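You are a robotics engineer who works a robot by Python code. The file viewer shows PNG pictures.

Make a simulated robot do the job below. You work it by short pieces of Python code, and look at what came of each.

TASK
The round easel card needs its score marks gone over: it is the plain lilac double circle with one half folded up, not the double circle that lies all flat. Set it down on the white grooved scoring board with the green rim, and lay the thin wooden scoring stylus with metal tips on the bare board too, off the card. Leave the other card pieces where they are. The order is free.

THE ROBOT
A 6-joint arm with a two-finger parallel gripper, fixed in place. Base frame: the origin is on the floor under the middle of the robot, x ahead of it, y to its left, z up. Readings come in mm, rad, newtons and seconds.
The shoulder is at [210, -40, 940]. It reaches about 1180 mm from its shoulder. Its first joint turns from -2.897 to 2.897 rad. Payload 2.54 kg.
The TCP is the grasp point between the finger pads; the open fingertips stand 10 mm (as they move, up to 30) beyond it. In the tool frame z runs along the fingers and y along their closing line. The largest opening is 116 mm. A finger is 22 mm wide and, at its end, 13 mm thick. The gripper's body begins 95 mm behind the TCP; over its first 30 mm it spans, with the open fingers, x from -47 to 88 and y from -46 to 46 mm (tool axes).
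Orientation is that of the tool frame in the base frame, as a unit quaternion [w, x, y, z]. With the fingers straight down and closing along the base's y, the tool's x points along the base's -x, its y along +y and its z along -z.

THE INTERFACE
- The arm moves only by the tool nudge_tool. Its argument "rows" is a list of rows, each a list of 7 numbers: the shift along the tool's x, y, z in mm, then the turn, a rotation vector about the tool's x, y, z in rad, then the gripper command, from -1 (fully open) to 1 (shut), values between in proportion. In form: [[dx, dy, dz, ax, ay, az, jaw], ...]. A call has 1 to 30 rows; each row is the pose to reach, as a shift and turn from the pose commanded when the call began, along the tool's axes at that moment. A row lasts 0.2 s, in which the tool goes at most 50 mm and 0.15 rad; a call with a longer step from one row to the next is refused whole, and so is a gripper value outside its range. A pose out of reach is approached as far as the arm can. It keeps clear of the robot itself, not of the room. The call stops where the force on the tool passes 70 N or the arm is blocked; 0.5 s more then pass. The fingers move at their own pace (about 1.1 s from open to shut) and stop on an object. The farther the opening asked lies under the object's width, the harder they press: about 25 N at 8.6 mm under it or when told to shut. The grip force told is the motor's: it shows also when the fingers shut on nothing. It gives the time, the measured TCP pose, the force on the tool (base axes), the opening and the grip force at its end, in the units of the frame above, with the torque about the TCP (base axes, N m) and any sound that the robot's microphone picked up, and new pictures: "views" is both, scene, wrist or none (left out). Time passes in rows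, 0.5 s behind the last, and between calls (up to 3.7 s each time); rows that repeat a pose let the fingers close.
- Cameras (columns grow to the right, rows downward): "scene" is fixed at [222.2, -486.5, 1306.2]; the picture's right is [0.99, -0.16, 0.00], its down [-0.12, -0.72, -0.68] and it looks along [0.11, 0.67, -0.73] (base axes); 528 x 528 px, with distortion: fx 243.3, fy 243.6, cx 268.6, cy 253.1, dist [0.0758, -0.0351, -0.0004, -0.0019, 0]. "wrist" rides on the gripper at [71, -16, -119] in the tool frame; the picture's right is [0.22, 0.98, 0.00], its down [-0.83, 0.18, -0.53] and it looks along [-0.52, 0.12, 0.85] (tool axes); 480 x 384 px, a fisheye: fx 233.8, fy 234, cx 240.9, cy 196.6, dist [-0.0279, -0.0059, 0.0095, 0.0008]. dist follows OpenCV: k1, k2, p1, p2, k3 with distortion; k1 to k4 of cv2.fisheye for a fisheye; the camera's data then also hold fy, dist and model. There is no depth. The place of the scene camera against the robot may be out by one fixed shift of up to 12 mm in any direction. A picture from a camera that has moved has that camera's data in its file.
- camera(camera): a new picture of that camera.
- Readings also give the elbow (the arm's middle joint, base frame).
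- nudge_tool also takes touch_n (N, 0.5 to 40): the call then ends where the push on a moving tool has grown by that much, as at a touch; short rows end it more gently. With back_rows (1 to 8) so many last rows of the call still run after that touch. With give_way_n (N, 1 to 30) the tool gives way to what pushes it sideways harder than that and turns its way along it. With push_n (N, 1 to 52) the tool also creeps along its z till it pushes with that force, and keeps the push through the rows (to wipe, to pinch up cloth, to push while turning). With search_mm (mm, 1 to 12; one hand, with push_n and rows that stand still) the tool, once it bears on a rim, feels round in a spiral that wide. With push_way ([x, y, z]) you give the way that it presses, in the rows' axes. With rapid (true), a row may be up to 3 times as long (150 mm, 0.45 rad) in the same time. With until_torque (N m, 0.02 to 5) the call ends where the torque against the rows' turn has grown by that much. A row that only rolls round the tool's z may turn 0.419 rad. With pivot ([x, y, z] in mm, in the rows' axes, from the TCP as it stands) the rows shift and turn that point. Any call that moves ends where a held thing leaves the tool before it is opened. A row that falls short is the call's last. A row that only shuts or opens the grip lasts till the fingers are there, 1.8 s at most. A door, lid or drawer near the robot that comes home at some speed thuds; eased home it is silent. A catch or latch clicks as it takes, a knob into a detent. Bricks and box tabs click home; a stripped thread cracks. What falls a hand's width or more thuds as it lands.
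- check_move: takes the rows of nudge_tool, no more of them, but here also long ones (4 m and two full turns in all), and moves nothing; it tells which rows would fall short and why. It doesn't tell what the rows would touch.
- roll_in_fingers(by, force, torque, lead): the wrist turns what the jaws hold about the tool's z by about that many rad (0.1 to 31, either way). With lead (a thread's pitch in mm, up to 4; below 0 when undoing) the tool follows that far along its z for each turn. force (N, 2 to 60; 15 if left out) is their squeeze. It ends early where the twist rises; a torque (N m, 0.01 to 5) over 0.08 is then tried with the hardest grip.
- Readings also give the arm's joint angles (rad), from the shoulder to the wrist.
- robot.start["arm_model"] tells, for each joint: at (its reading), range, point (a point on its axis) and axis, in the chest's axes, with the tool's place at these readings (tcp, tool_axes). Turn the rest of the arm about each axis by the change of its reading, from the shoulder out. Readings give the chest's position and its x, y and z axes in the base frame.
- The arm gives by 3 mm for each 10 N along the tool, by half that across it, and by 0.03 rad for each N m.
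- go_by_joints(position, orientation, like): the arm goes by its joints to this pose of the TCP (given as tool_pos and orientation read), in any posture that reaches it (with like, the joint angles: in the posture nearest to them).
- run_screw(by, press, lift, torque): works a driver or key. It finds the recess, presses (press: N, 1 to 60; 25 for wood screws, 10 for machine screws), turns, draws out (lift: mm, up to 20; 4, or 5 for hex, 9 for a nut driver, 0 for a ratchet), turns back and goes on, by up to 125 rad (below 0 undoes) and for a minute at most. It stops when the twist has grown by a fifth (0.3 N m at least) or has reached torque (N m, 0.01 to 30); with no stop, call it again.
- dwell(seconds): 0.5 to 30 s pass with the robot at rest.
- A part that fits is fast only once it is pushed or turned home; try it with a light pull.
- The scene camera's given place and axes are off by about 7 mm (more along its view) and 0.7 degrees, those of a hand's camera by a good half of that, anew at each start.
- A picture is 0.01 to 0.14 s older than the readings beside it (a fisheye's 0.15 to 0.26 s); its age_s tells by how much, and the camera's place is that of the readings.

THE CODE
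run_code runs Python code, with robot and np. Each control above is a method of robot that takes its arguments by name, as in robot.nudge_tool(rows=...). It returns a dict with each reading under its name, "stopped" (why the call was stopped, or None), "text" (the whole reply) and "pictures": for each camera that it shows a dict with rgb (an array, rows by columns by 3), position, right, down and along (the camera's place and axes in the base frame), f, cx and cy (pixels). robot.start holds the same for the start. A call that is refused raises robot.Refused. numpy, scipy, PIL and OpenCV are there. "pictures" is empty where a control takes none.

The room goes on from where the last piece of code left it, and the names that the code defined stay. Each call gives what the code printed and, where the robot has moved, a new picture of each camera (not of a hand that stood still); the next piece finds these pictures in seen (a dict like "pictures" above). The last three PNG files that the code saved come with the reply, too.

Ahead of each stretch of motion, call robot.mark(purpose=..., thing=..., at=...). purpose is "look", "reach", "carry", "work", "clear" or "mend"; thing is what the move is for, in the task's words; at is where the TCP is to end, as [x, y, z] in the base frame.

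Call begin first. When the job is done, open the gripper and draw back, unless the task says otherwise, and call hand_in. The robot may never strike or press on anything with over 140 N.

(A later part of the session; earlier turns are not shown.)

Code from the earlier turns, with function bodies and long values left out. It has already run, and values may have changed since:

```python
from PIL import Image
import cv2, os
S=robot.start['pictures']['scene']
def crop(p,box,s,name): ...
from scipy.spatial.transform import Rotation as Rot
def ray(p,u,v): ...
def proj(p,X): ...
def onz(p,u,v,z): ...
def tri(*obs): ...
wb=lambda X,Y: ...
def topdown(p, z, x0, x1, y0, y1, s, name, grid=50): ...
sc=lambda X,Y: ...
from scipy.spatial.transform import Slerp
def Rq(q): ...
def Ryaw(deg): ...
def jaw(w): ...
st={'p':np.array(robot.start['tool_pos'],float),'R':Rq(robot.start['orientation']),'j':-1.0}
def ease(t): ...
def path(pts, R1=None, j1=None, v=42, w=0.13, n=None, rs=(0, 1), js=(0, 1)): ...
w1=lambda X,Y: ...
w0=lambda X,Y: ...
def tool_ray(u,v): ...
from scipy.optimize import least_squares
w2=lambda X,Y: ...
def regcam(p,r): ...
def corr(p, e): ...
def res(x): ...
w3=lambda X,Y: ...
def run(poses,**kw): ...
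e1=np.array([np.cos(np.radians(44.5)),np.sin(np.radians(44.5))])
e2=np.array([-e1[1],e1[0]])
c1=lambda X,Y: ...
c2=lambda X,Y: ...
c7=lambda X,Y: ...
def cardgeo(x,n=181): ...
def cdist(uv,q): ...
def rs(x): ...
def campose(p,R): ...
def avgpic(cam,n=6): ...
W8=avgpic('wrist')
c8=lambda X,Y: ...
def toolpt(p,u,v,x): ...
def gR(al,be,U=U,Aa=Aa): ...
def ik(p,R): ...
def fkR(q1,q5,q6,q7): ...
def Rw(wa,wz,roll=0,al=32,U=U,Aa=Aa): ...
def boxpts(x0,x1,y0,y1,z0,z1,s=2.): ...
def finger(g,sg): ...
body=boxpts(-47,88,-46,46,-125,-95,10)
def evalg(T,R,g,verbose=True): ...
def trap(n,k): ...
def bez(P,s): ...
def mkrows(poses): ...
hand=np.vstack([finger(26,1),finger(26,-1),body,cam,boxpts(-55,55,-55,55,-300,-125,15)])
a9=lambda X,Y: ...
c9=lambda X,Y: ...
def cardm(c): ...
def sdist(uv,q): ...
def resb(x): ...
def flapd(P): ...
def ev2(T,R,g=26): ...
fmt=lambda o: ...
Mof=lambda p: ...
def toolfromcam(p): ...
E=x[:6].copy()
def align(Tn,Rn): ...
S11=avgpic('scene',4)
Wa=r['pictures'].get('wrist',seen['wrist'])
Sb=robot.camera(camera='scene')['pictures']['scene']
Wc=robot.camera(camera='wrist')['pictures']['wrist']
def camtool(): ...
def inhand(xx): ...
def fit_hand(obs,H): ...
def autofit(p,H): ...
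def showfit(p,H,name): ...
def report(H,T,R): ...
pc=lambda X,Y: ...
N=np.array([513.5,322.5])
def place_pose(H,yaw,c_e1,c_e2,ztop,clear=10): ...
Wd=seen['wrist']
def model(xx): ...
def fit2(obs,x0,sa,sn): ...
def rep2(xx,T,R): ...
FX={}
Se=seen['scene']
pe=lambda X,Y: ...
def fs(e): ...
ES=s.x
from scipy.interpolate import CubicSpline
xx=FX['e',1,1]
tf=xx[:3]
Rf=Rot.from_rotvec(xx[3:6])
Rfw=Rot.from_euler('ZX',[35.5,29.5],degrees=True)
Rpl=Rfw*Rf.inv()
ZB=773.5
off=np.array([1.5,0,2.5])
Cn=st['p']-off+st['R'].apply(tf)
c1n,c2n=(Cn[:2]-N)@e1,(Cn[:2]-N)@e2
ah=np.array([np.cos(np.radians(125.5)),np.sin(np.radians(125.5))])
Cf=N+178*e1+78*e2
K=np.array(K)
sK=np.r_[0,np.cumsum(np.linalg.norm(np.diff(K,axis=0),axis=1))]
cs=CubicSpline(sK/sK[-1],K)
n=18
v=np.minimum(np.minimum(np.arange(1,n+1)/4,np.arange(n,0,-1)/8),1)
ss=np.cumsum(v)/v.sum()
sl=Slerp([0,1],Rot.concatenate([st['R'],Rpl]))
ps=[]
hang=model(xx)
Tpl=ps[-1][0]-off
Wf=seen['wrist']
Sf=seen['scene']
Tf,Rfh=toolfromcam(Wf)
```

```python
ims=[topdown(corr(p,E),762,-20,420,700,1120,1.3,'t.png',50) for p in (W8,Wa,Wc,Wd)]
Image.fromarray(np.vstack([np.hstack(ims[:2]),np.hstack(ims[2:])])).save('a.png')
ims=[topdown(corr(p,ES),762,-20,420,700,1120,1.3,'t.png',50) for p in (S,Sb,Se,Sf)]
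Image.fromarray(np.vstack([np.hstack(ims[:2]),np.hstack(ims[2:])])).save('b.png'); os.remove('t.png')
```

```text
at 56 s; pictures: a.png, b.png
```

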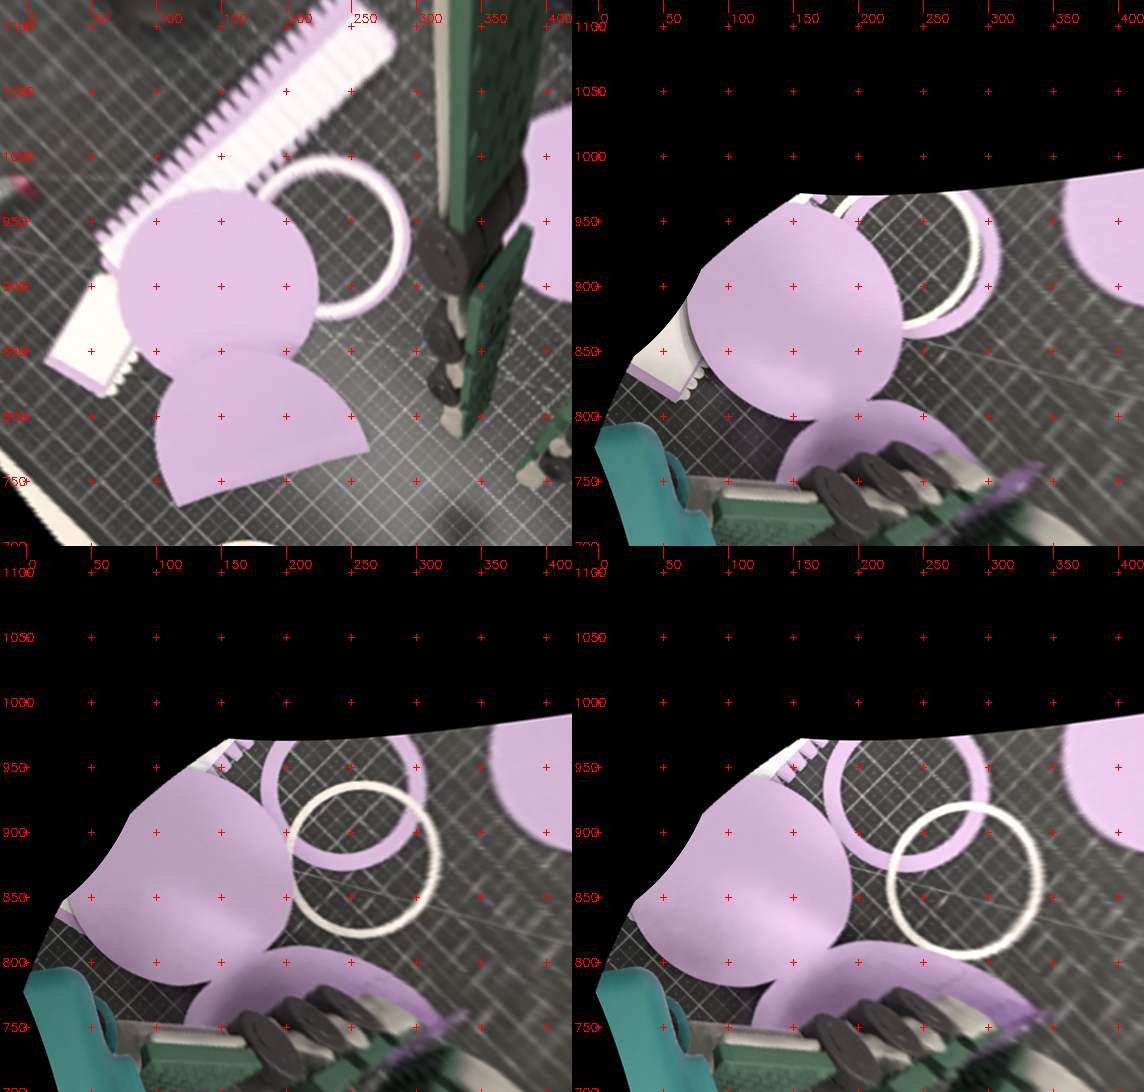

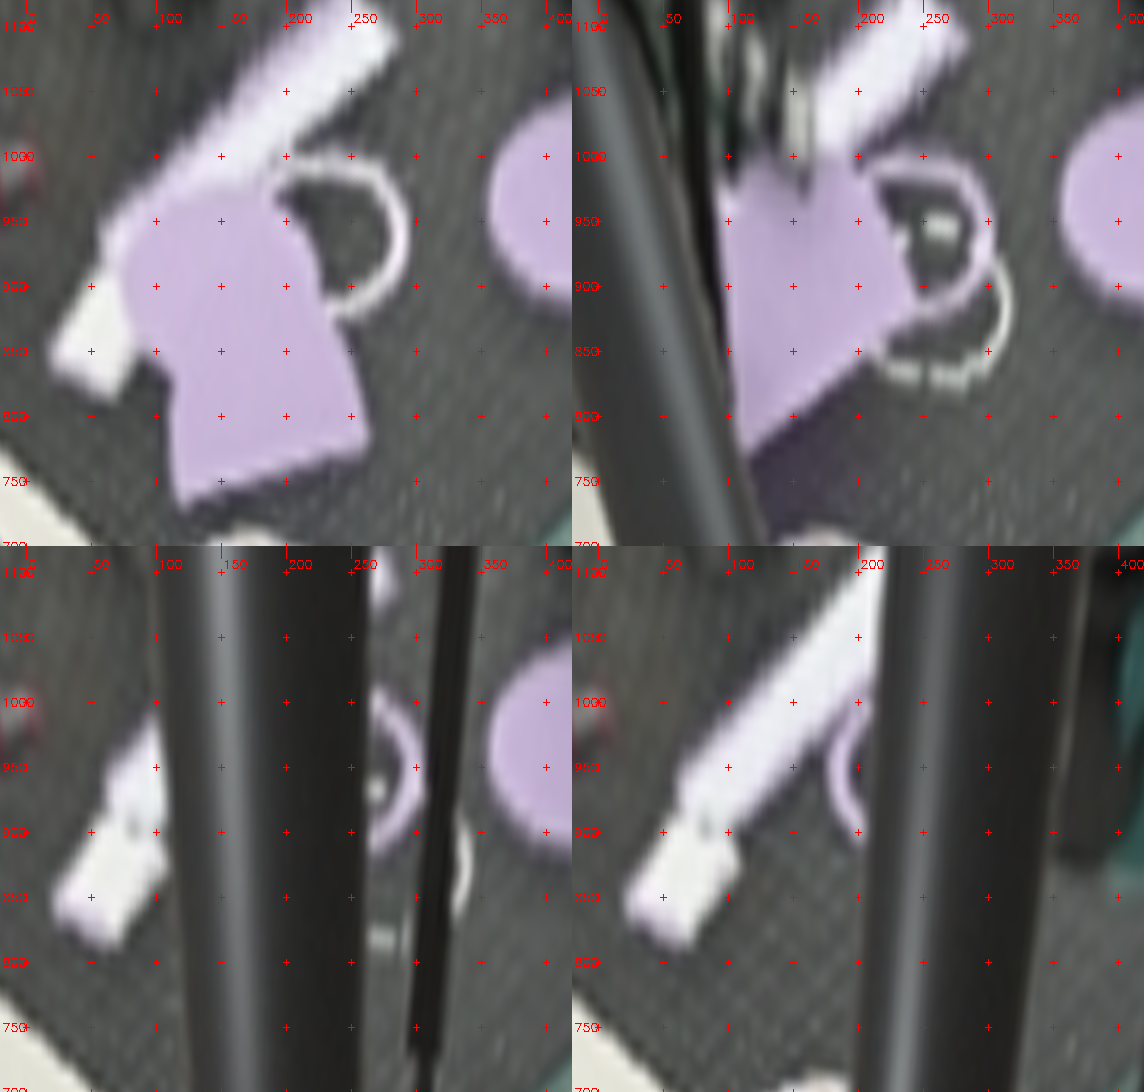

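```python
p0=st['p'].copy(); R=st['R']; zt=R.apply([0,0,1]); yt=R.apply([0,1,0])
ps=[(p0-d*zt-e_*yt,R,jaw(w_)) for d,e_,w_ in [(1,0.5,19),(6,1,19),(16,1,19),(30,0,19),(42,-3,19),(48,-6,19)]]
robot.mark(purpose='clear',thing='round easel card',at=[float(v) for v in ps[-1][0]])
r=run(ps)
```

```text
time: 57.8
tool_pos: [529.4, 590.8, 844.2]
orientation: [0.392, 0.773, 0.367, 0.338]
ft_force: [-0.6, 0.5, 0.0]
torque: [0.0, -0.01, 0.03]
finger_gap: 19.1
gripper_force: 0.0
joint angles: [-1.405, 0.86, 0.0, 2.323, -1.075, 1.791, -2.752]
elbow: [263.8, 292.8, 1231.9]
joints allow a turn about the tool's z of: [5.76, -0.175]
chest position: [209.4, 1.9, 939.2]
chest axes: [[1.0, -0.0001, -0.0006], [0.0001, 1.0, -0.0019], [0.0006, 0.0019, 1.0]]
at 58 s; pictures: scene, wrist
```

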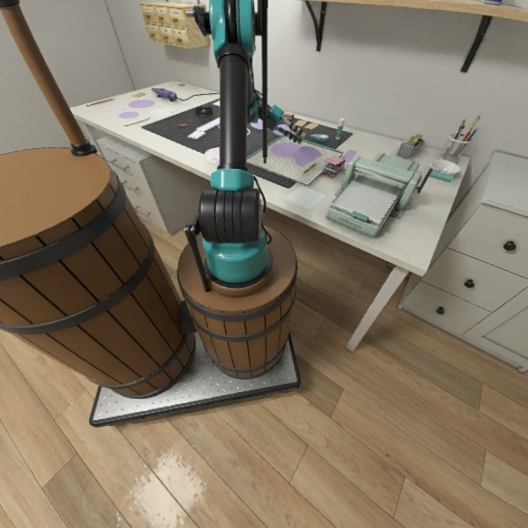

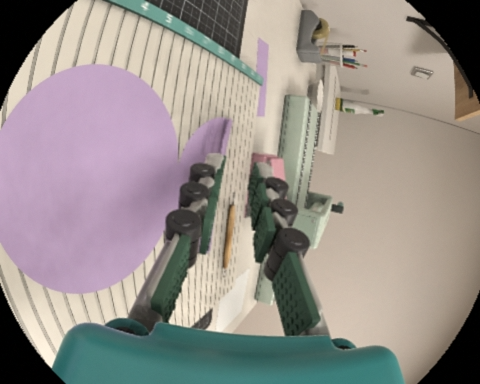

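```python
Wg=seen['wrist']
Tr=np.array([312,814,820.]); Rr=Ryaw(213)
qa,_=ik(st['p'],st['R']); qb,_=ik(Tr,Rr)
if qb[4]<0 or abs(qb[3])>1.5: print('branch',qb)
print(qa,qb)
n=14; ss=trap(n,4); P=bez([st['p'],[490,625,885],[330,790,890],Tr],ss); ps=[]
for s_,p in zip(ss,P):
    q=qa+(qb-qa)*s_; ps.append((p,fkR(q[0],q[3],q[4],q[5]),jaw(19*max(0,1-2*s_))))
prev=st['R']
for p,R,j in ps:
    q,D=ik(p,R); print(p,round((prev.inv()*R).magnitude(),3),round(D),round(q[4],2),round((p+R.apply(hand))[:,2].min())); prev=R
ck=robot.check_move(rows=mkrows(ps+[(Tr-[0,0,32],Rr,1.),([270,878,788],Rr,1.)]))['text']; print(ck)
if 'every row' in ck:
    robot.mark(purpose='mend',thing='white card ring',at=[float(v) for v in Tr])
    r=run(ps)
```

```text
[-1.4   0.86  2.32 -1.07  1.79 -2.76] [-1.45  1.02  1.85  0.    1.57 -2.27]
[523.86 594.93 849.88] 0.025 629 1.78 811
[513.94 604.3  856.26] 0.05 635 1.78 817
[498.47 619.33 863.01] 0.075 645 1.77 823
[477.49 640.17 868.92] 0.101 660 1.75 829
[456.38 661.42 872.43] 0.102 676 1.74 832
[435.28 682.9  874.06] 0.102 691 1.72 834
[414.23 704.49 873.93] 0.103 707 1.7 835
[393.32 726.14 871.98] 0.104 722 1.67 834
[372.66 747.72 867.91] 0.104 736 1.65 831
[352.47 769.05 861.11] 0.105 749 1.63 826
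[333.34 789.63 850.27] 0.106 761 1.6 817
[320.7  803.63 837.89] 0.08 767 1.59 807
[314.21 811.2  826.63] 0.053 770 1.58 797
[312. 814. 820.] 0.027 770 1.57 791
every row is in reach
time: 61.2
tool_pos: [312.0, 814.5, 818.1]
orientation: [0.0, 0.959, 0.284, 0.003]
ft_force: [-0.2, 0.1, -0.8]
torque: [0.02, -0.03, 0.03]
finger_gap: 0.0
gripper_force: 21.0
joint angles: [-1.452, 1.016, 0.0, 1.848, -0.005, 1.566, -2.265]
elbow: [256.5, 336.6, 1173.3]
joints allow a turn about the tool's z of: [5.236, -0.698]
chest position: [209.4, 2.3, 939.2]
chest axes: [[1.0, 0.0, -0.0005], [0.0, 1.0, -0.0024], [0.0005, 0.0024, 1.0]]
at 61 s; pictures: scene, wrist
```

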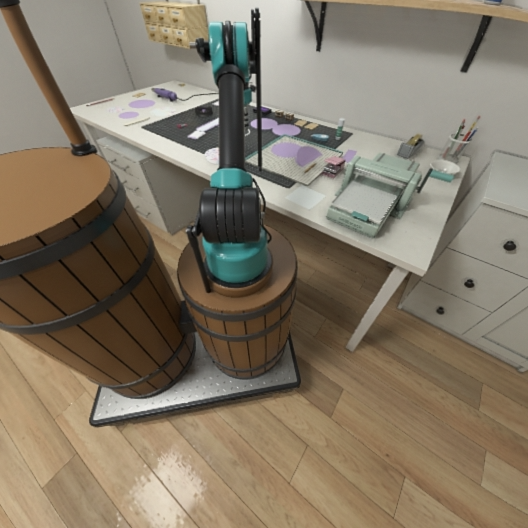

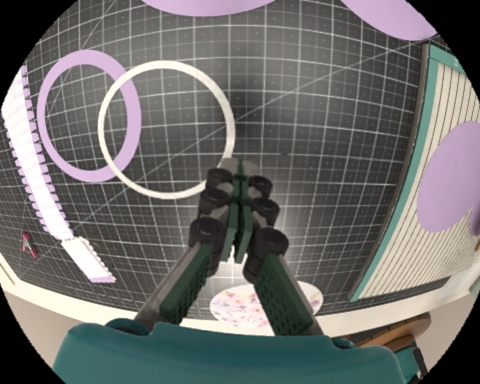

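```python
Wh=seen['wrist']; Th_,Rh_=toolfromcam(Wh); print(Th_)
a=topdown(corr(Wh,E),762,0,400,740,1120,2,'a.png',50); b=topdown(corr(W8,E),762,0,400,740,1120,2,'b.png',50)
Image.fromarray(np.hstack([b,a])).save('a.png'); os.remove('b.png')
def ringfit(p,kind,c0,r0):
    rgb=p['rgb'].astype(float); lil=(rgb[...,0]+rgb[...,2])/2-rgb[...,1]; br=rgb.mean(2)
    mk=(br>185)&(lil<8) if kind=='w' else (br>130)&(lil>15)
    vv,uu=np.nonzero(mk); q=corr(p,E)
    K=np.array([[q['f'],0,q['cx']],[0,q['fy'],q['cy']],[0,0,1.]])
    nn=cv2.fisheye.undistortPoints(np.stack([uu,vv],1).astype(float)[None],K,np.array(q['dist'],float))[0]
    d=nn[:,:1]*q['right']+nn[:,1:]*q['down']+q['along']; P=(q['position']+d*((762-q['position'][2])/d[:,2:]))[:,:2]
    c=np.array([*c0,r0],float)
    for tol in (18,10,7):
        sel=P[np.abs(np.linalg.norm(P-c[:2],axis=1)-c[2])<tol]
        c=least_squares(lambda c:np.linalg.norm(sel-c[:2],axis=1)-c[2],c,loss='soft_l1',f_scale=3).x
    return c,len(sel)
print('first',ringfit(W8,'w',(231,938),56))
print('white',ringfit(Wh,'w',(281,863),56),'lilac',ringfit(Wh,'l',(236,934),58))
```

```text
[312.   815.36 816.86]
first (array([228.46, 937.44,  57.41]), 341)
white (array([283.08, 874.52,  57.13]), 2490) lilac (array([243.65, 944.86,  57.33]), 3882)
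at 61 s; pictures: a.png
```

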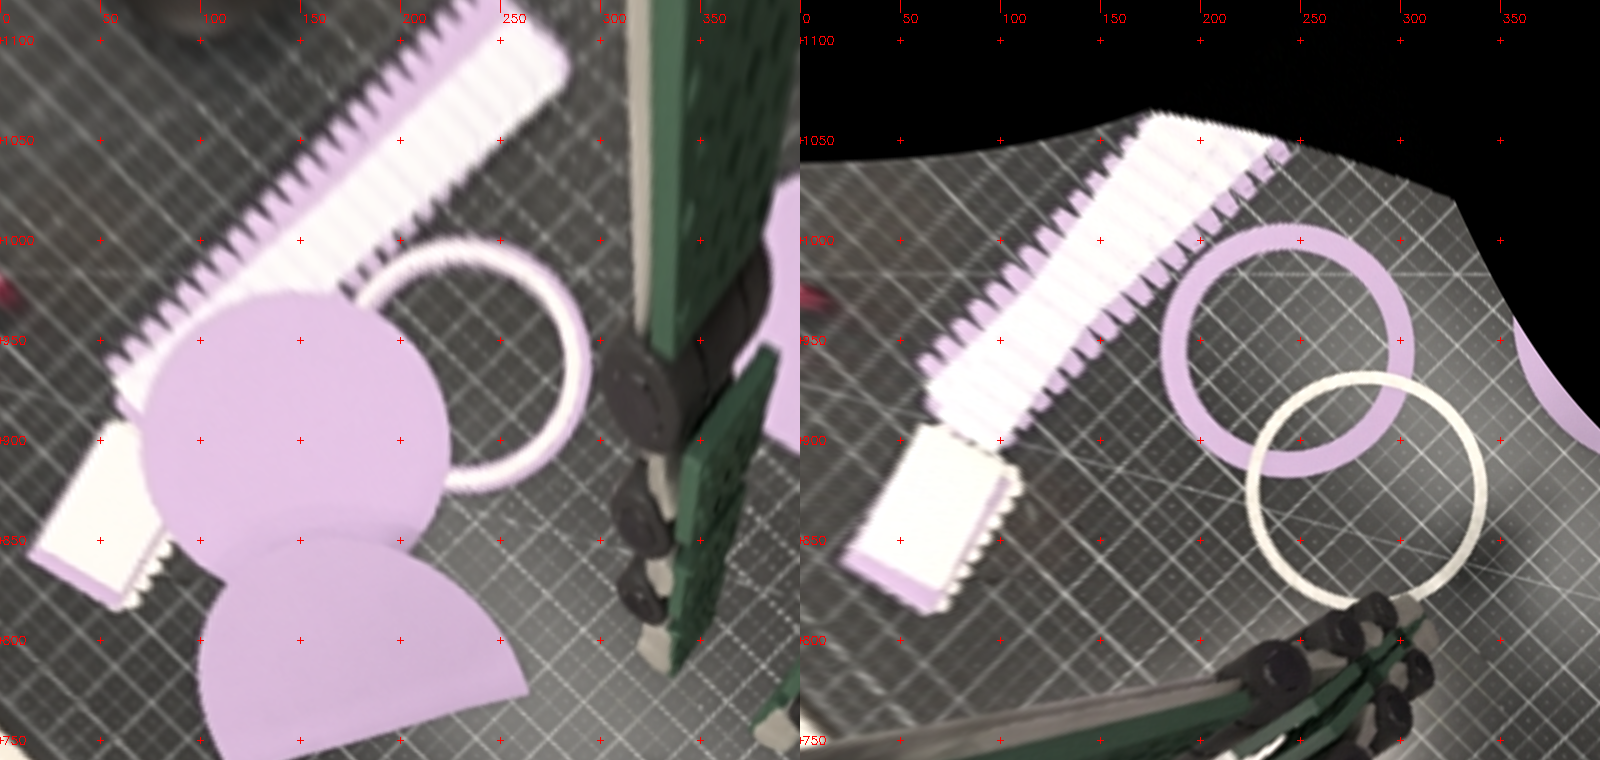

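```python
xy=np.array([293,817.2]); R=st['R']; p0=st['p']
ps=[([*(p0[:2]+(xy-p0[:2])*f),z],R,1.0) for f,z in [(0.3,817),(0.6,813),(0.85,808),(1,803),(1,799)]]+[([*xy,z],R,1.0) for z in np.arange(797,784,-1.5)]
robot.mark(purpose='mend',thing='white card ring',at=[293,818,791])
r=run(ps,touch_n=1.5)
```

```text
time: 64.3
tool_pos: [294.0, 818.5, 790.6]
orientation: [0.0, 0.959, 0.284, 0.003]
ft_force: [-0.4, -0.4, 0.1]
torque: [-0.01, 0.0, -0.01]
finger_gap: 0.0
gripper_force: 21.1
joint angles: [-1.475, 1.045, 0.0, 1.894, -0.005, 1.566, -2.243]
elbow: [245.6, 341.9, 1162.6]
joints allow a turn about the tool's z of: [5.236, -0.698]
chest position: [209.4, 2.3, 939.2]
chest axes: [[1.0, 0.0, -0.0005], [0.0, 1.0, -0.0024], [0.0005, 0.0024, 1.0]]
stopped in row 11: the force on the tool changed by as much as was asked; the commanded pose now lies on the row's line, as far along as the tool got
at 64 s; pictures: scene, wrist
```

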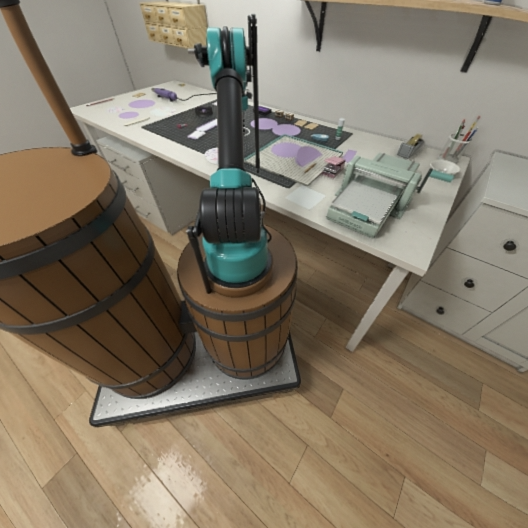

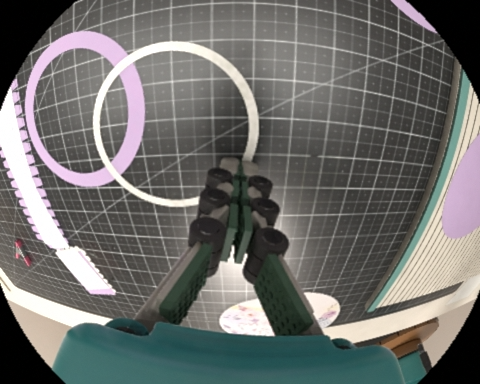

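```python
Wi=seen['wrist']; print('white',ringfit(Wi,'w',(283,874),57),'lilac',ringfit(Wi,'l',(243,944),57))
p0=st['p'].copy(); R=st['R']; d=np.array([-47,43,0.])
ps=[(p0,R,1.0)]*2+[(p0+d*s_,R,1.0) for s_ in trap(10,3)]
robot.mark(purpose='mend',thing='white card ring',at=[float(v) for v in p0+d])
r=run(ps,push_n=2.5,views='both')
Wj=r['pictures']['wrist']
a=topdown(corr(Wj,E),762,0,400,740,1120,2,'a.png',50)
```

```text
white (array([283.42, 873.45,  57.13]), 3342) lilac (array([244.18, 943.56,  57.23]), 5289)
time: 67.0
tool_pos: [248.1, 860.2, 790.6]
orientation: [0.001, 0.959, 0.284, 0.003]
ft_force: [0.0, 0.0, 2.1]
torque: [-0.04, 0.0, -0.03]
finger_gap: 0.0
gripper_force: 20.8
joint angles: [-1.531, 1.176, 0.0, 1.756, -0.005, 1.567, -2.187]
elbow: [228.8, 370.3, 1109.6]
joints allow a turn about the tool's z of: [5.061, -0.698]
chest position: [209.3, 2.4, 939.2]
chest axes: [[1.0, -0.0001, -0.0005], [0.0001, 1.0, -0.0024], [0.0005, 0.0024, 1.0]]
at 67 s; pictures: scene, wrist, a.png
```

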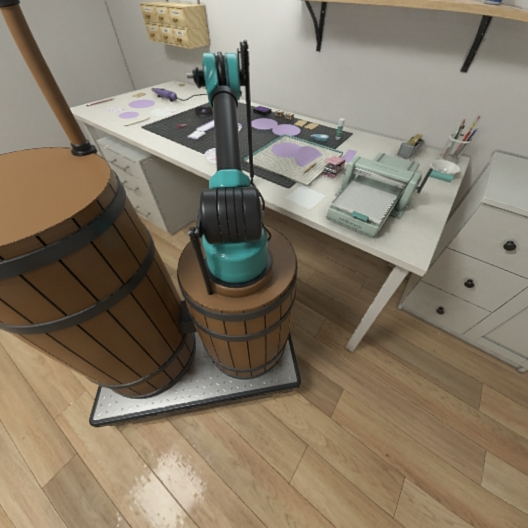

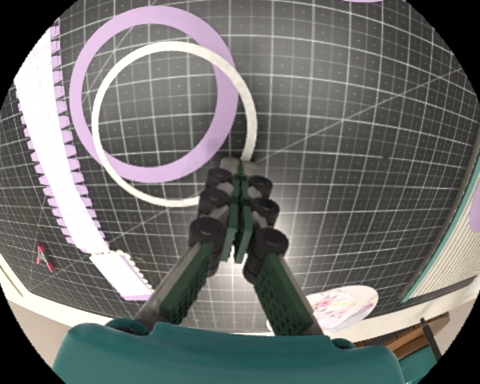

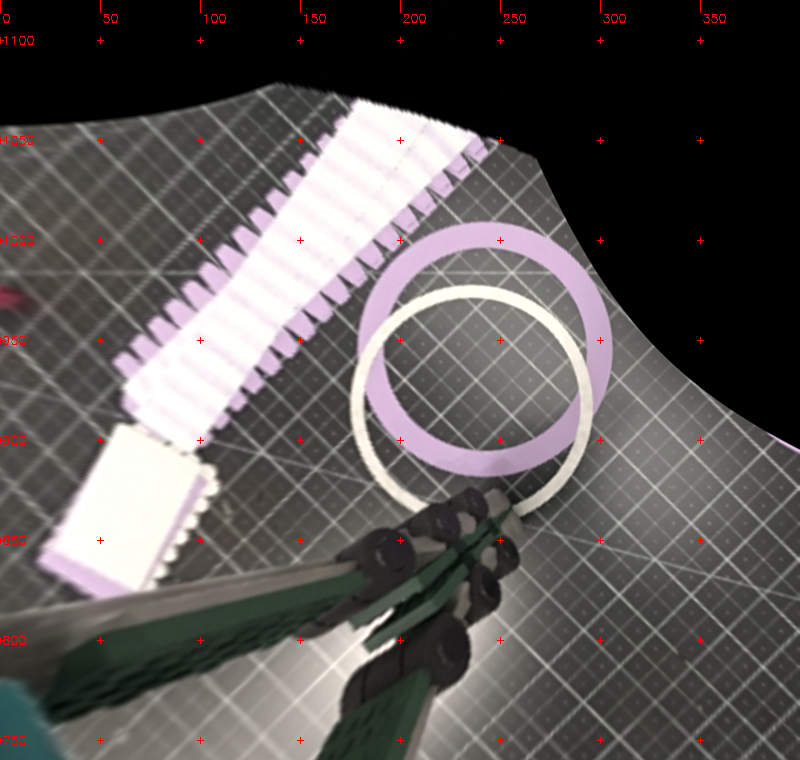

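```python
p0=st['p'].copy(); R=st['R']; Tend=np.array([320,730,950.])
n=12; v=np.array([.08,.25,.55,.85,1,1,1,1,1,.8,.5,.2]); ss=np.cumsum(v)/v.sum()
P=bez([p0,p0+[0,0,60],p0+[0,0,110],Tend],ss)
ps=[(p,R,1.0 if i<3 else max(-1.,1-2*(i-2)/7)) for i,p in enumerate(P)]
print(P[:4],max(ik(p,R)[1] for p in P))
robot.mark(purpose='clear',thing='white card ring',at=[float(v) for v in Tend])
r=run(ps)
```

```text
[[247.   861.5  792.95]
 [247.01 861.48 800.28]
 [247.23 861.08 816.42]
 [248.85 858.17 841.11]] 811.2976465190798
time: 69.7
tool_pos: [319.0, 729.3, 948.8]
orientation: [-0.002, 0.959, 0.282, 0.003]
ft_force: [0.0, 0.0, -0.1]
torque: [-0.01, -0.02, -0.04]
finger_gap: 116.0
gripper_force: 0.1
joint angles: [-1.431, 0.702, 0.0, 1.785, -0.003, 1.562, -2.281]
elbow: [251.3, 244.1, 1277.9]
joints allow a turn about the tool's z of: [5.236, -0.698]
chest position: [209.4, 1.9, 939.2]
chest axes: [[1.0, 0.0, -0.0005], [0.0, 1.0, -0.0019], [0.0005, 0.0019, 1.0]]
at 70 s; pictures: scene, wrist
```

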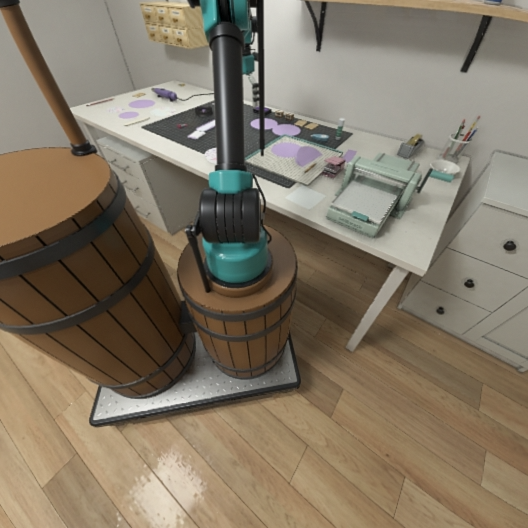

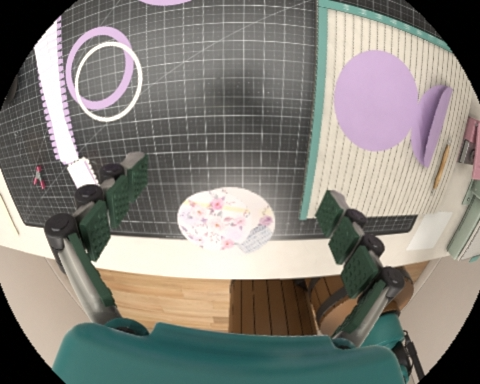

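```python
Wk=seen['wrist']; Wl=avgpic('wrist',4); Sl=avgpic('scene',4)
for p in (Wk,Wl): print('white',ringfit(p,'w',(236,917),57),'lilac',ringfit(p,'l',(243,944),57))
_=topdown(corr(Wl,E),773,250,800,250,850,1.7,'a.png',50)
a=topdown(corr(W8,E),762,-30,420,520,1120,1.6,'b.png',50); b=topdown(corr(Wl,E),762,-30,420,520,1120,1.6,'b.png',50)
Image.fromarray(np.hstack([a,b])).save('b.png')
ims=[np.array(Image.fromarray(p['rgb']).crop((110,75,440,245)).resize((1155,595),Image.BICUBIC)) for p in (S,Sl)]
Image.fromarray(np.vstack(ims)).save('c.png')
```

```text
white (array([237.61, 915.66,  57.09]), 883) lilac (array([244.32, 943.84,  57.54]), 1535)
white (array([237.61, 915.65,  57.08]), 878) lilac (array([244.33, 943.8 ,  57.51]), 1528)
at 70 s; pictures: a.png, b.png, c.png
```

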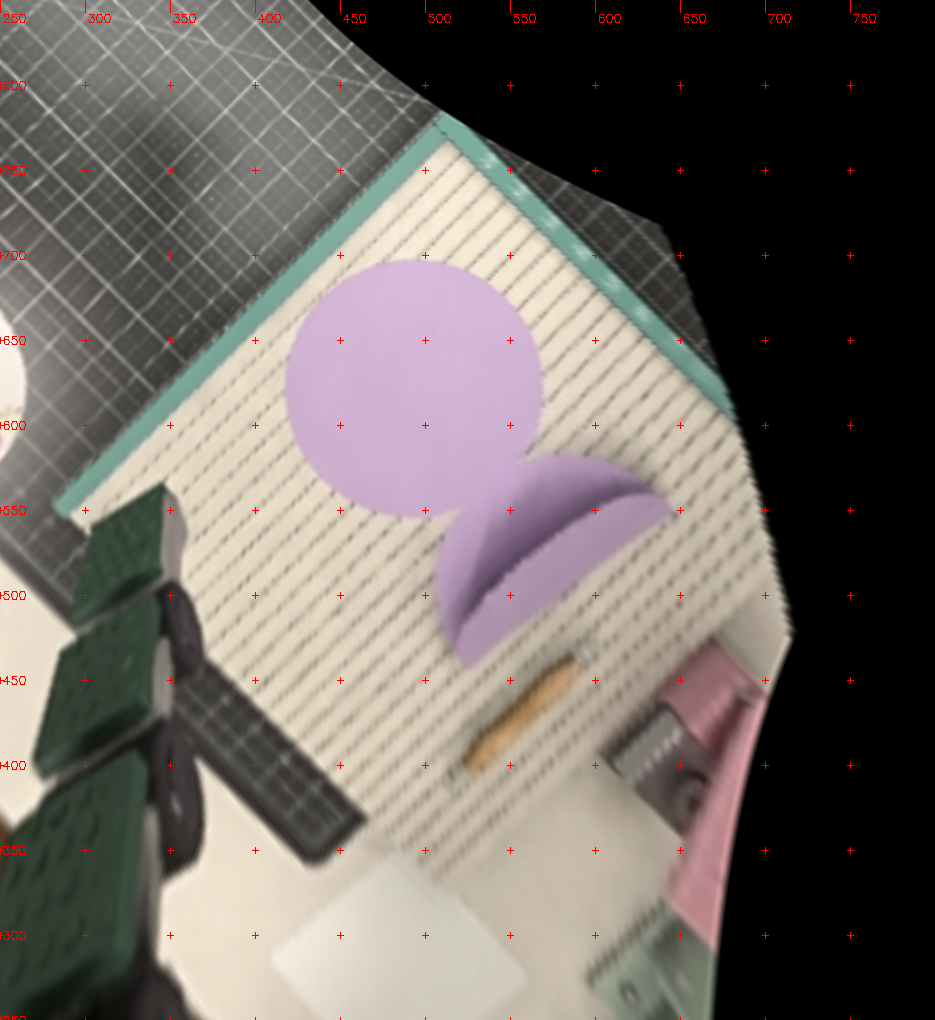

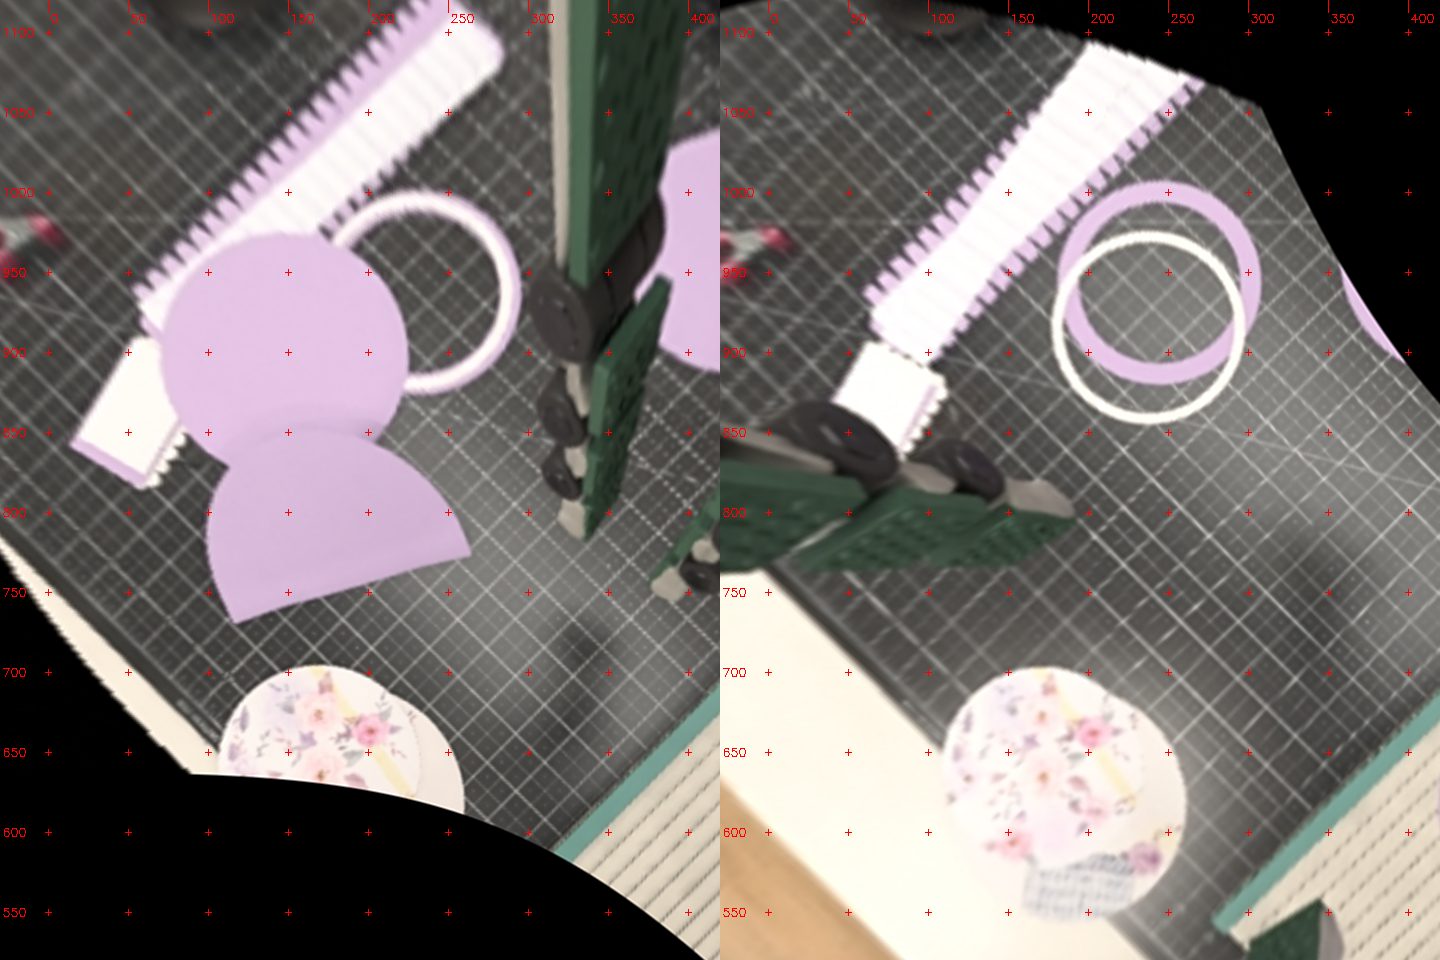

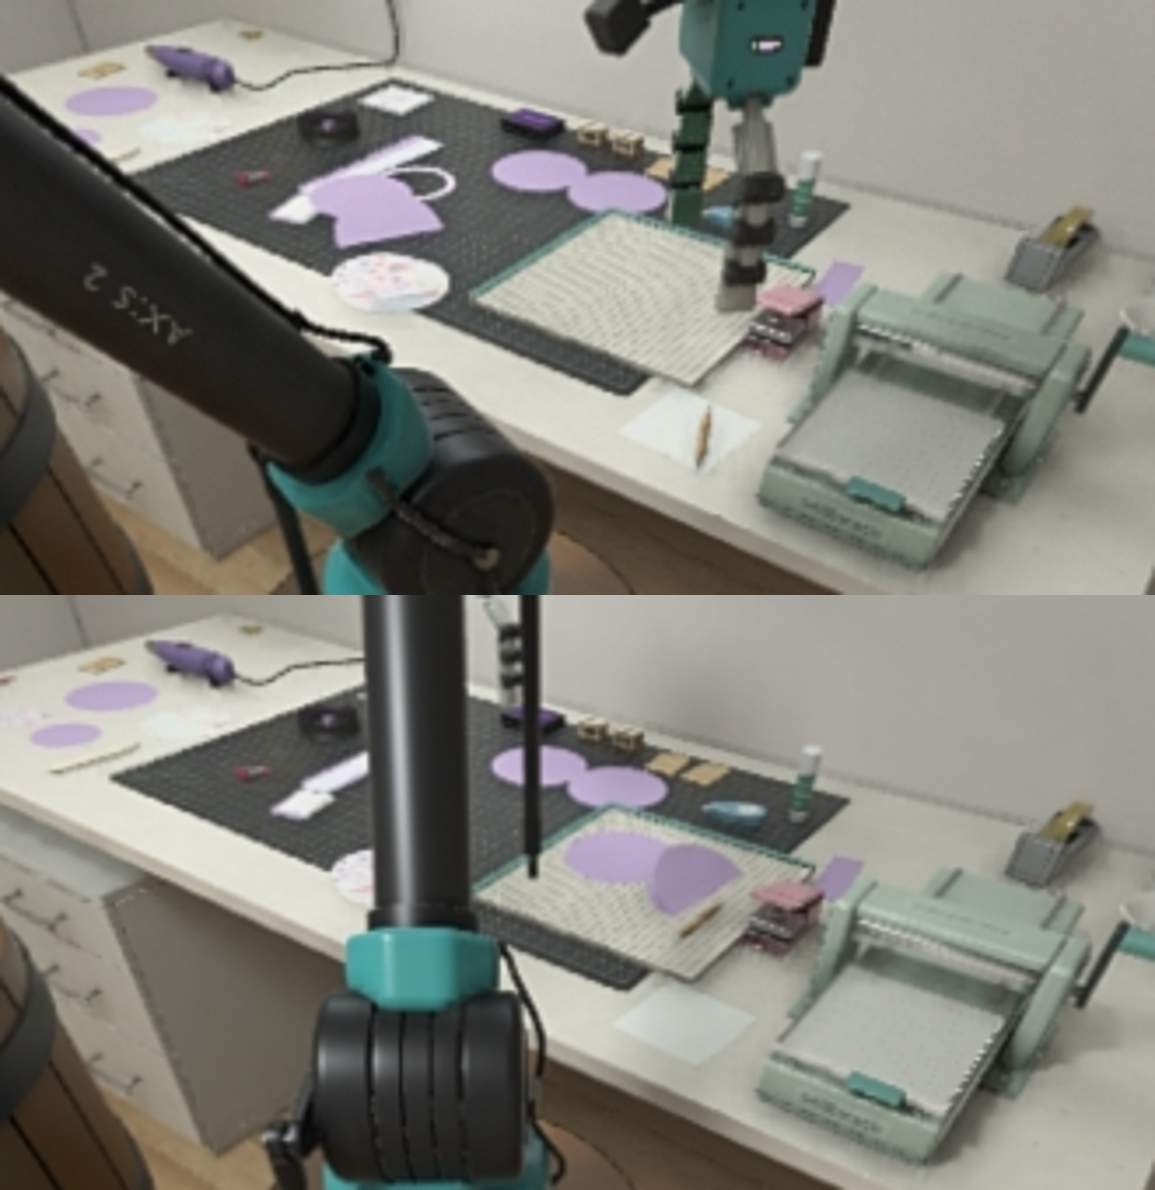

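```python
a=topdown(corr(W8,E),762,20,320,870,1170,2.2,'a.png',50); b=topdown(corr(Wj,E),762,20,320,870,1170,2.2,'a.png',50); c=topdown(corr(Wl,E),762,20,320,870,1170,2.2,'a.png',50)
d=topdown(corr(S11,ES),762,20,320,870,1170,2.2,'a.png',50)
st2=lambda im:(255*(im/255.)**3).astype(np.uint8)
Image.fromarray(np.vstack([np.hstack([st2(a),st2(b)]),np.hstack([st2(c),d])])).save('a.png')
crop(dict(rgb=st2(Wj['rgb'])),(0,10,170,310),4,'b.png')
```

```text
at 70 s; pictures: a.png, b.png
```

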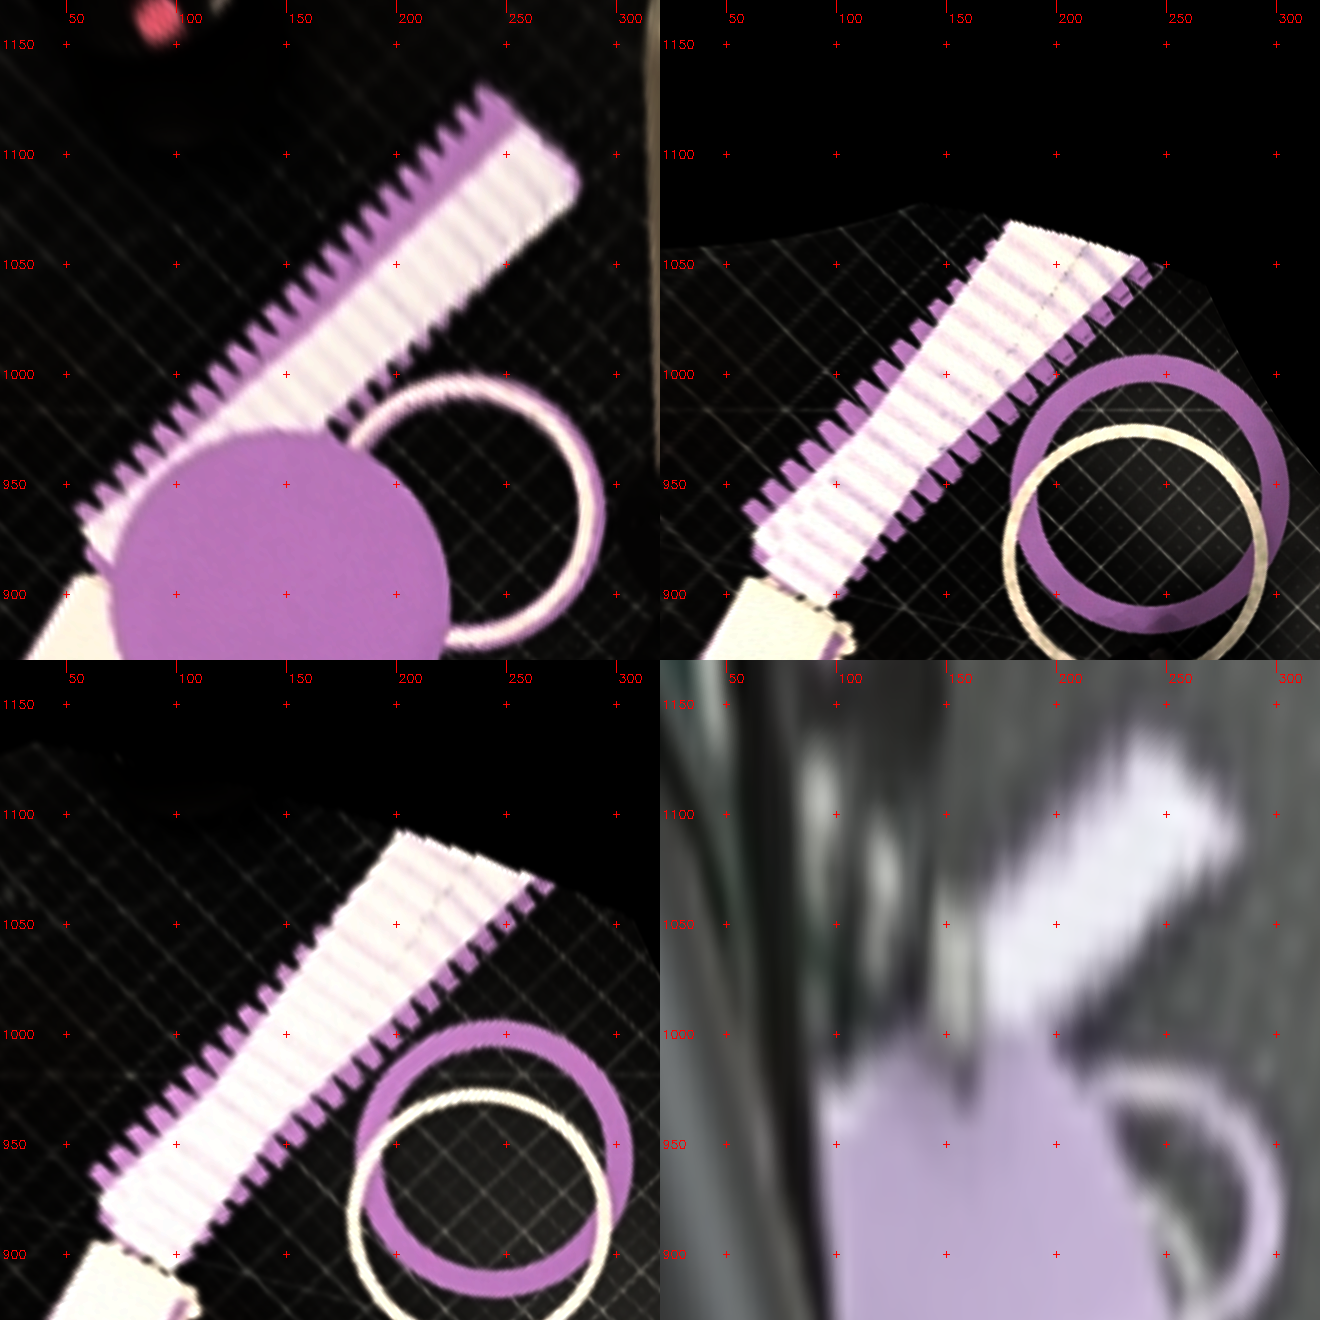

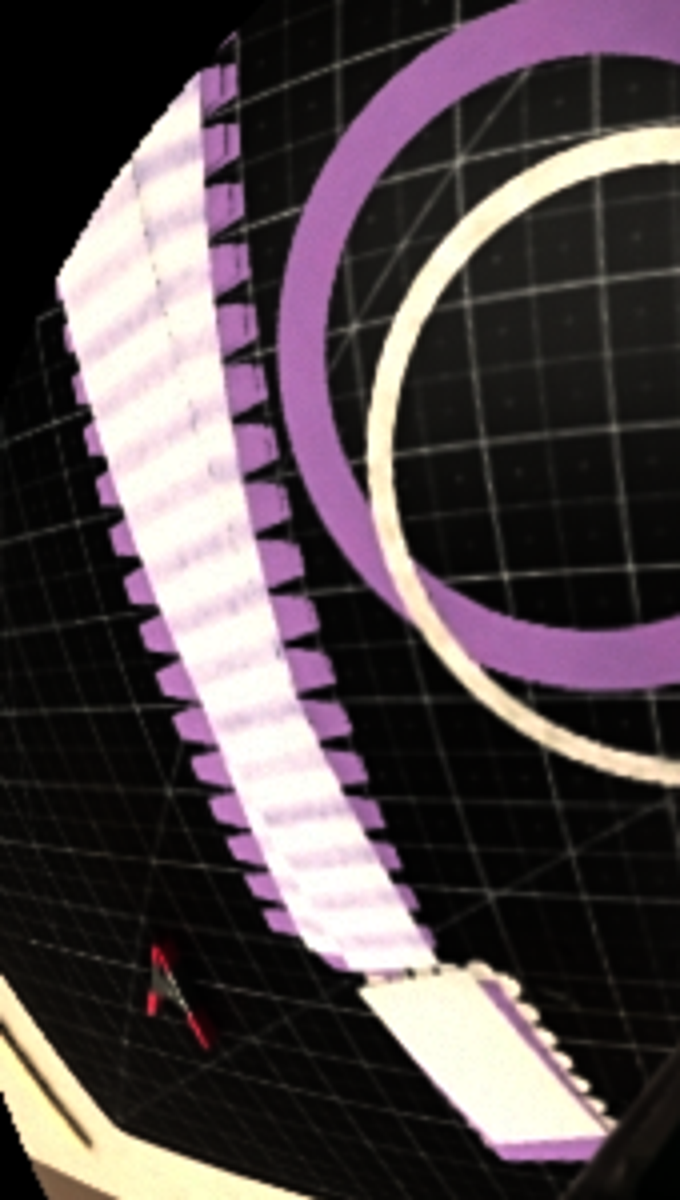

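Request:
hand_in()

```text
Handed in.
```

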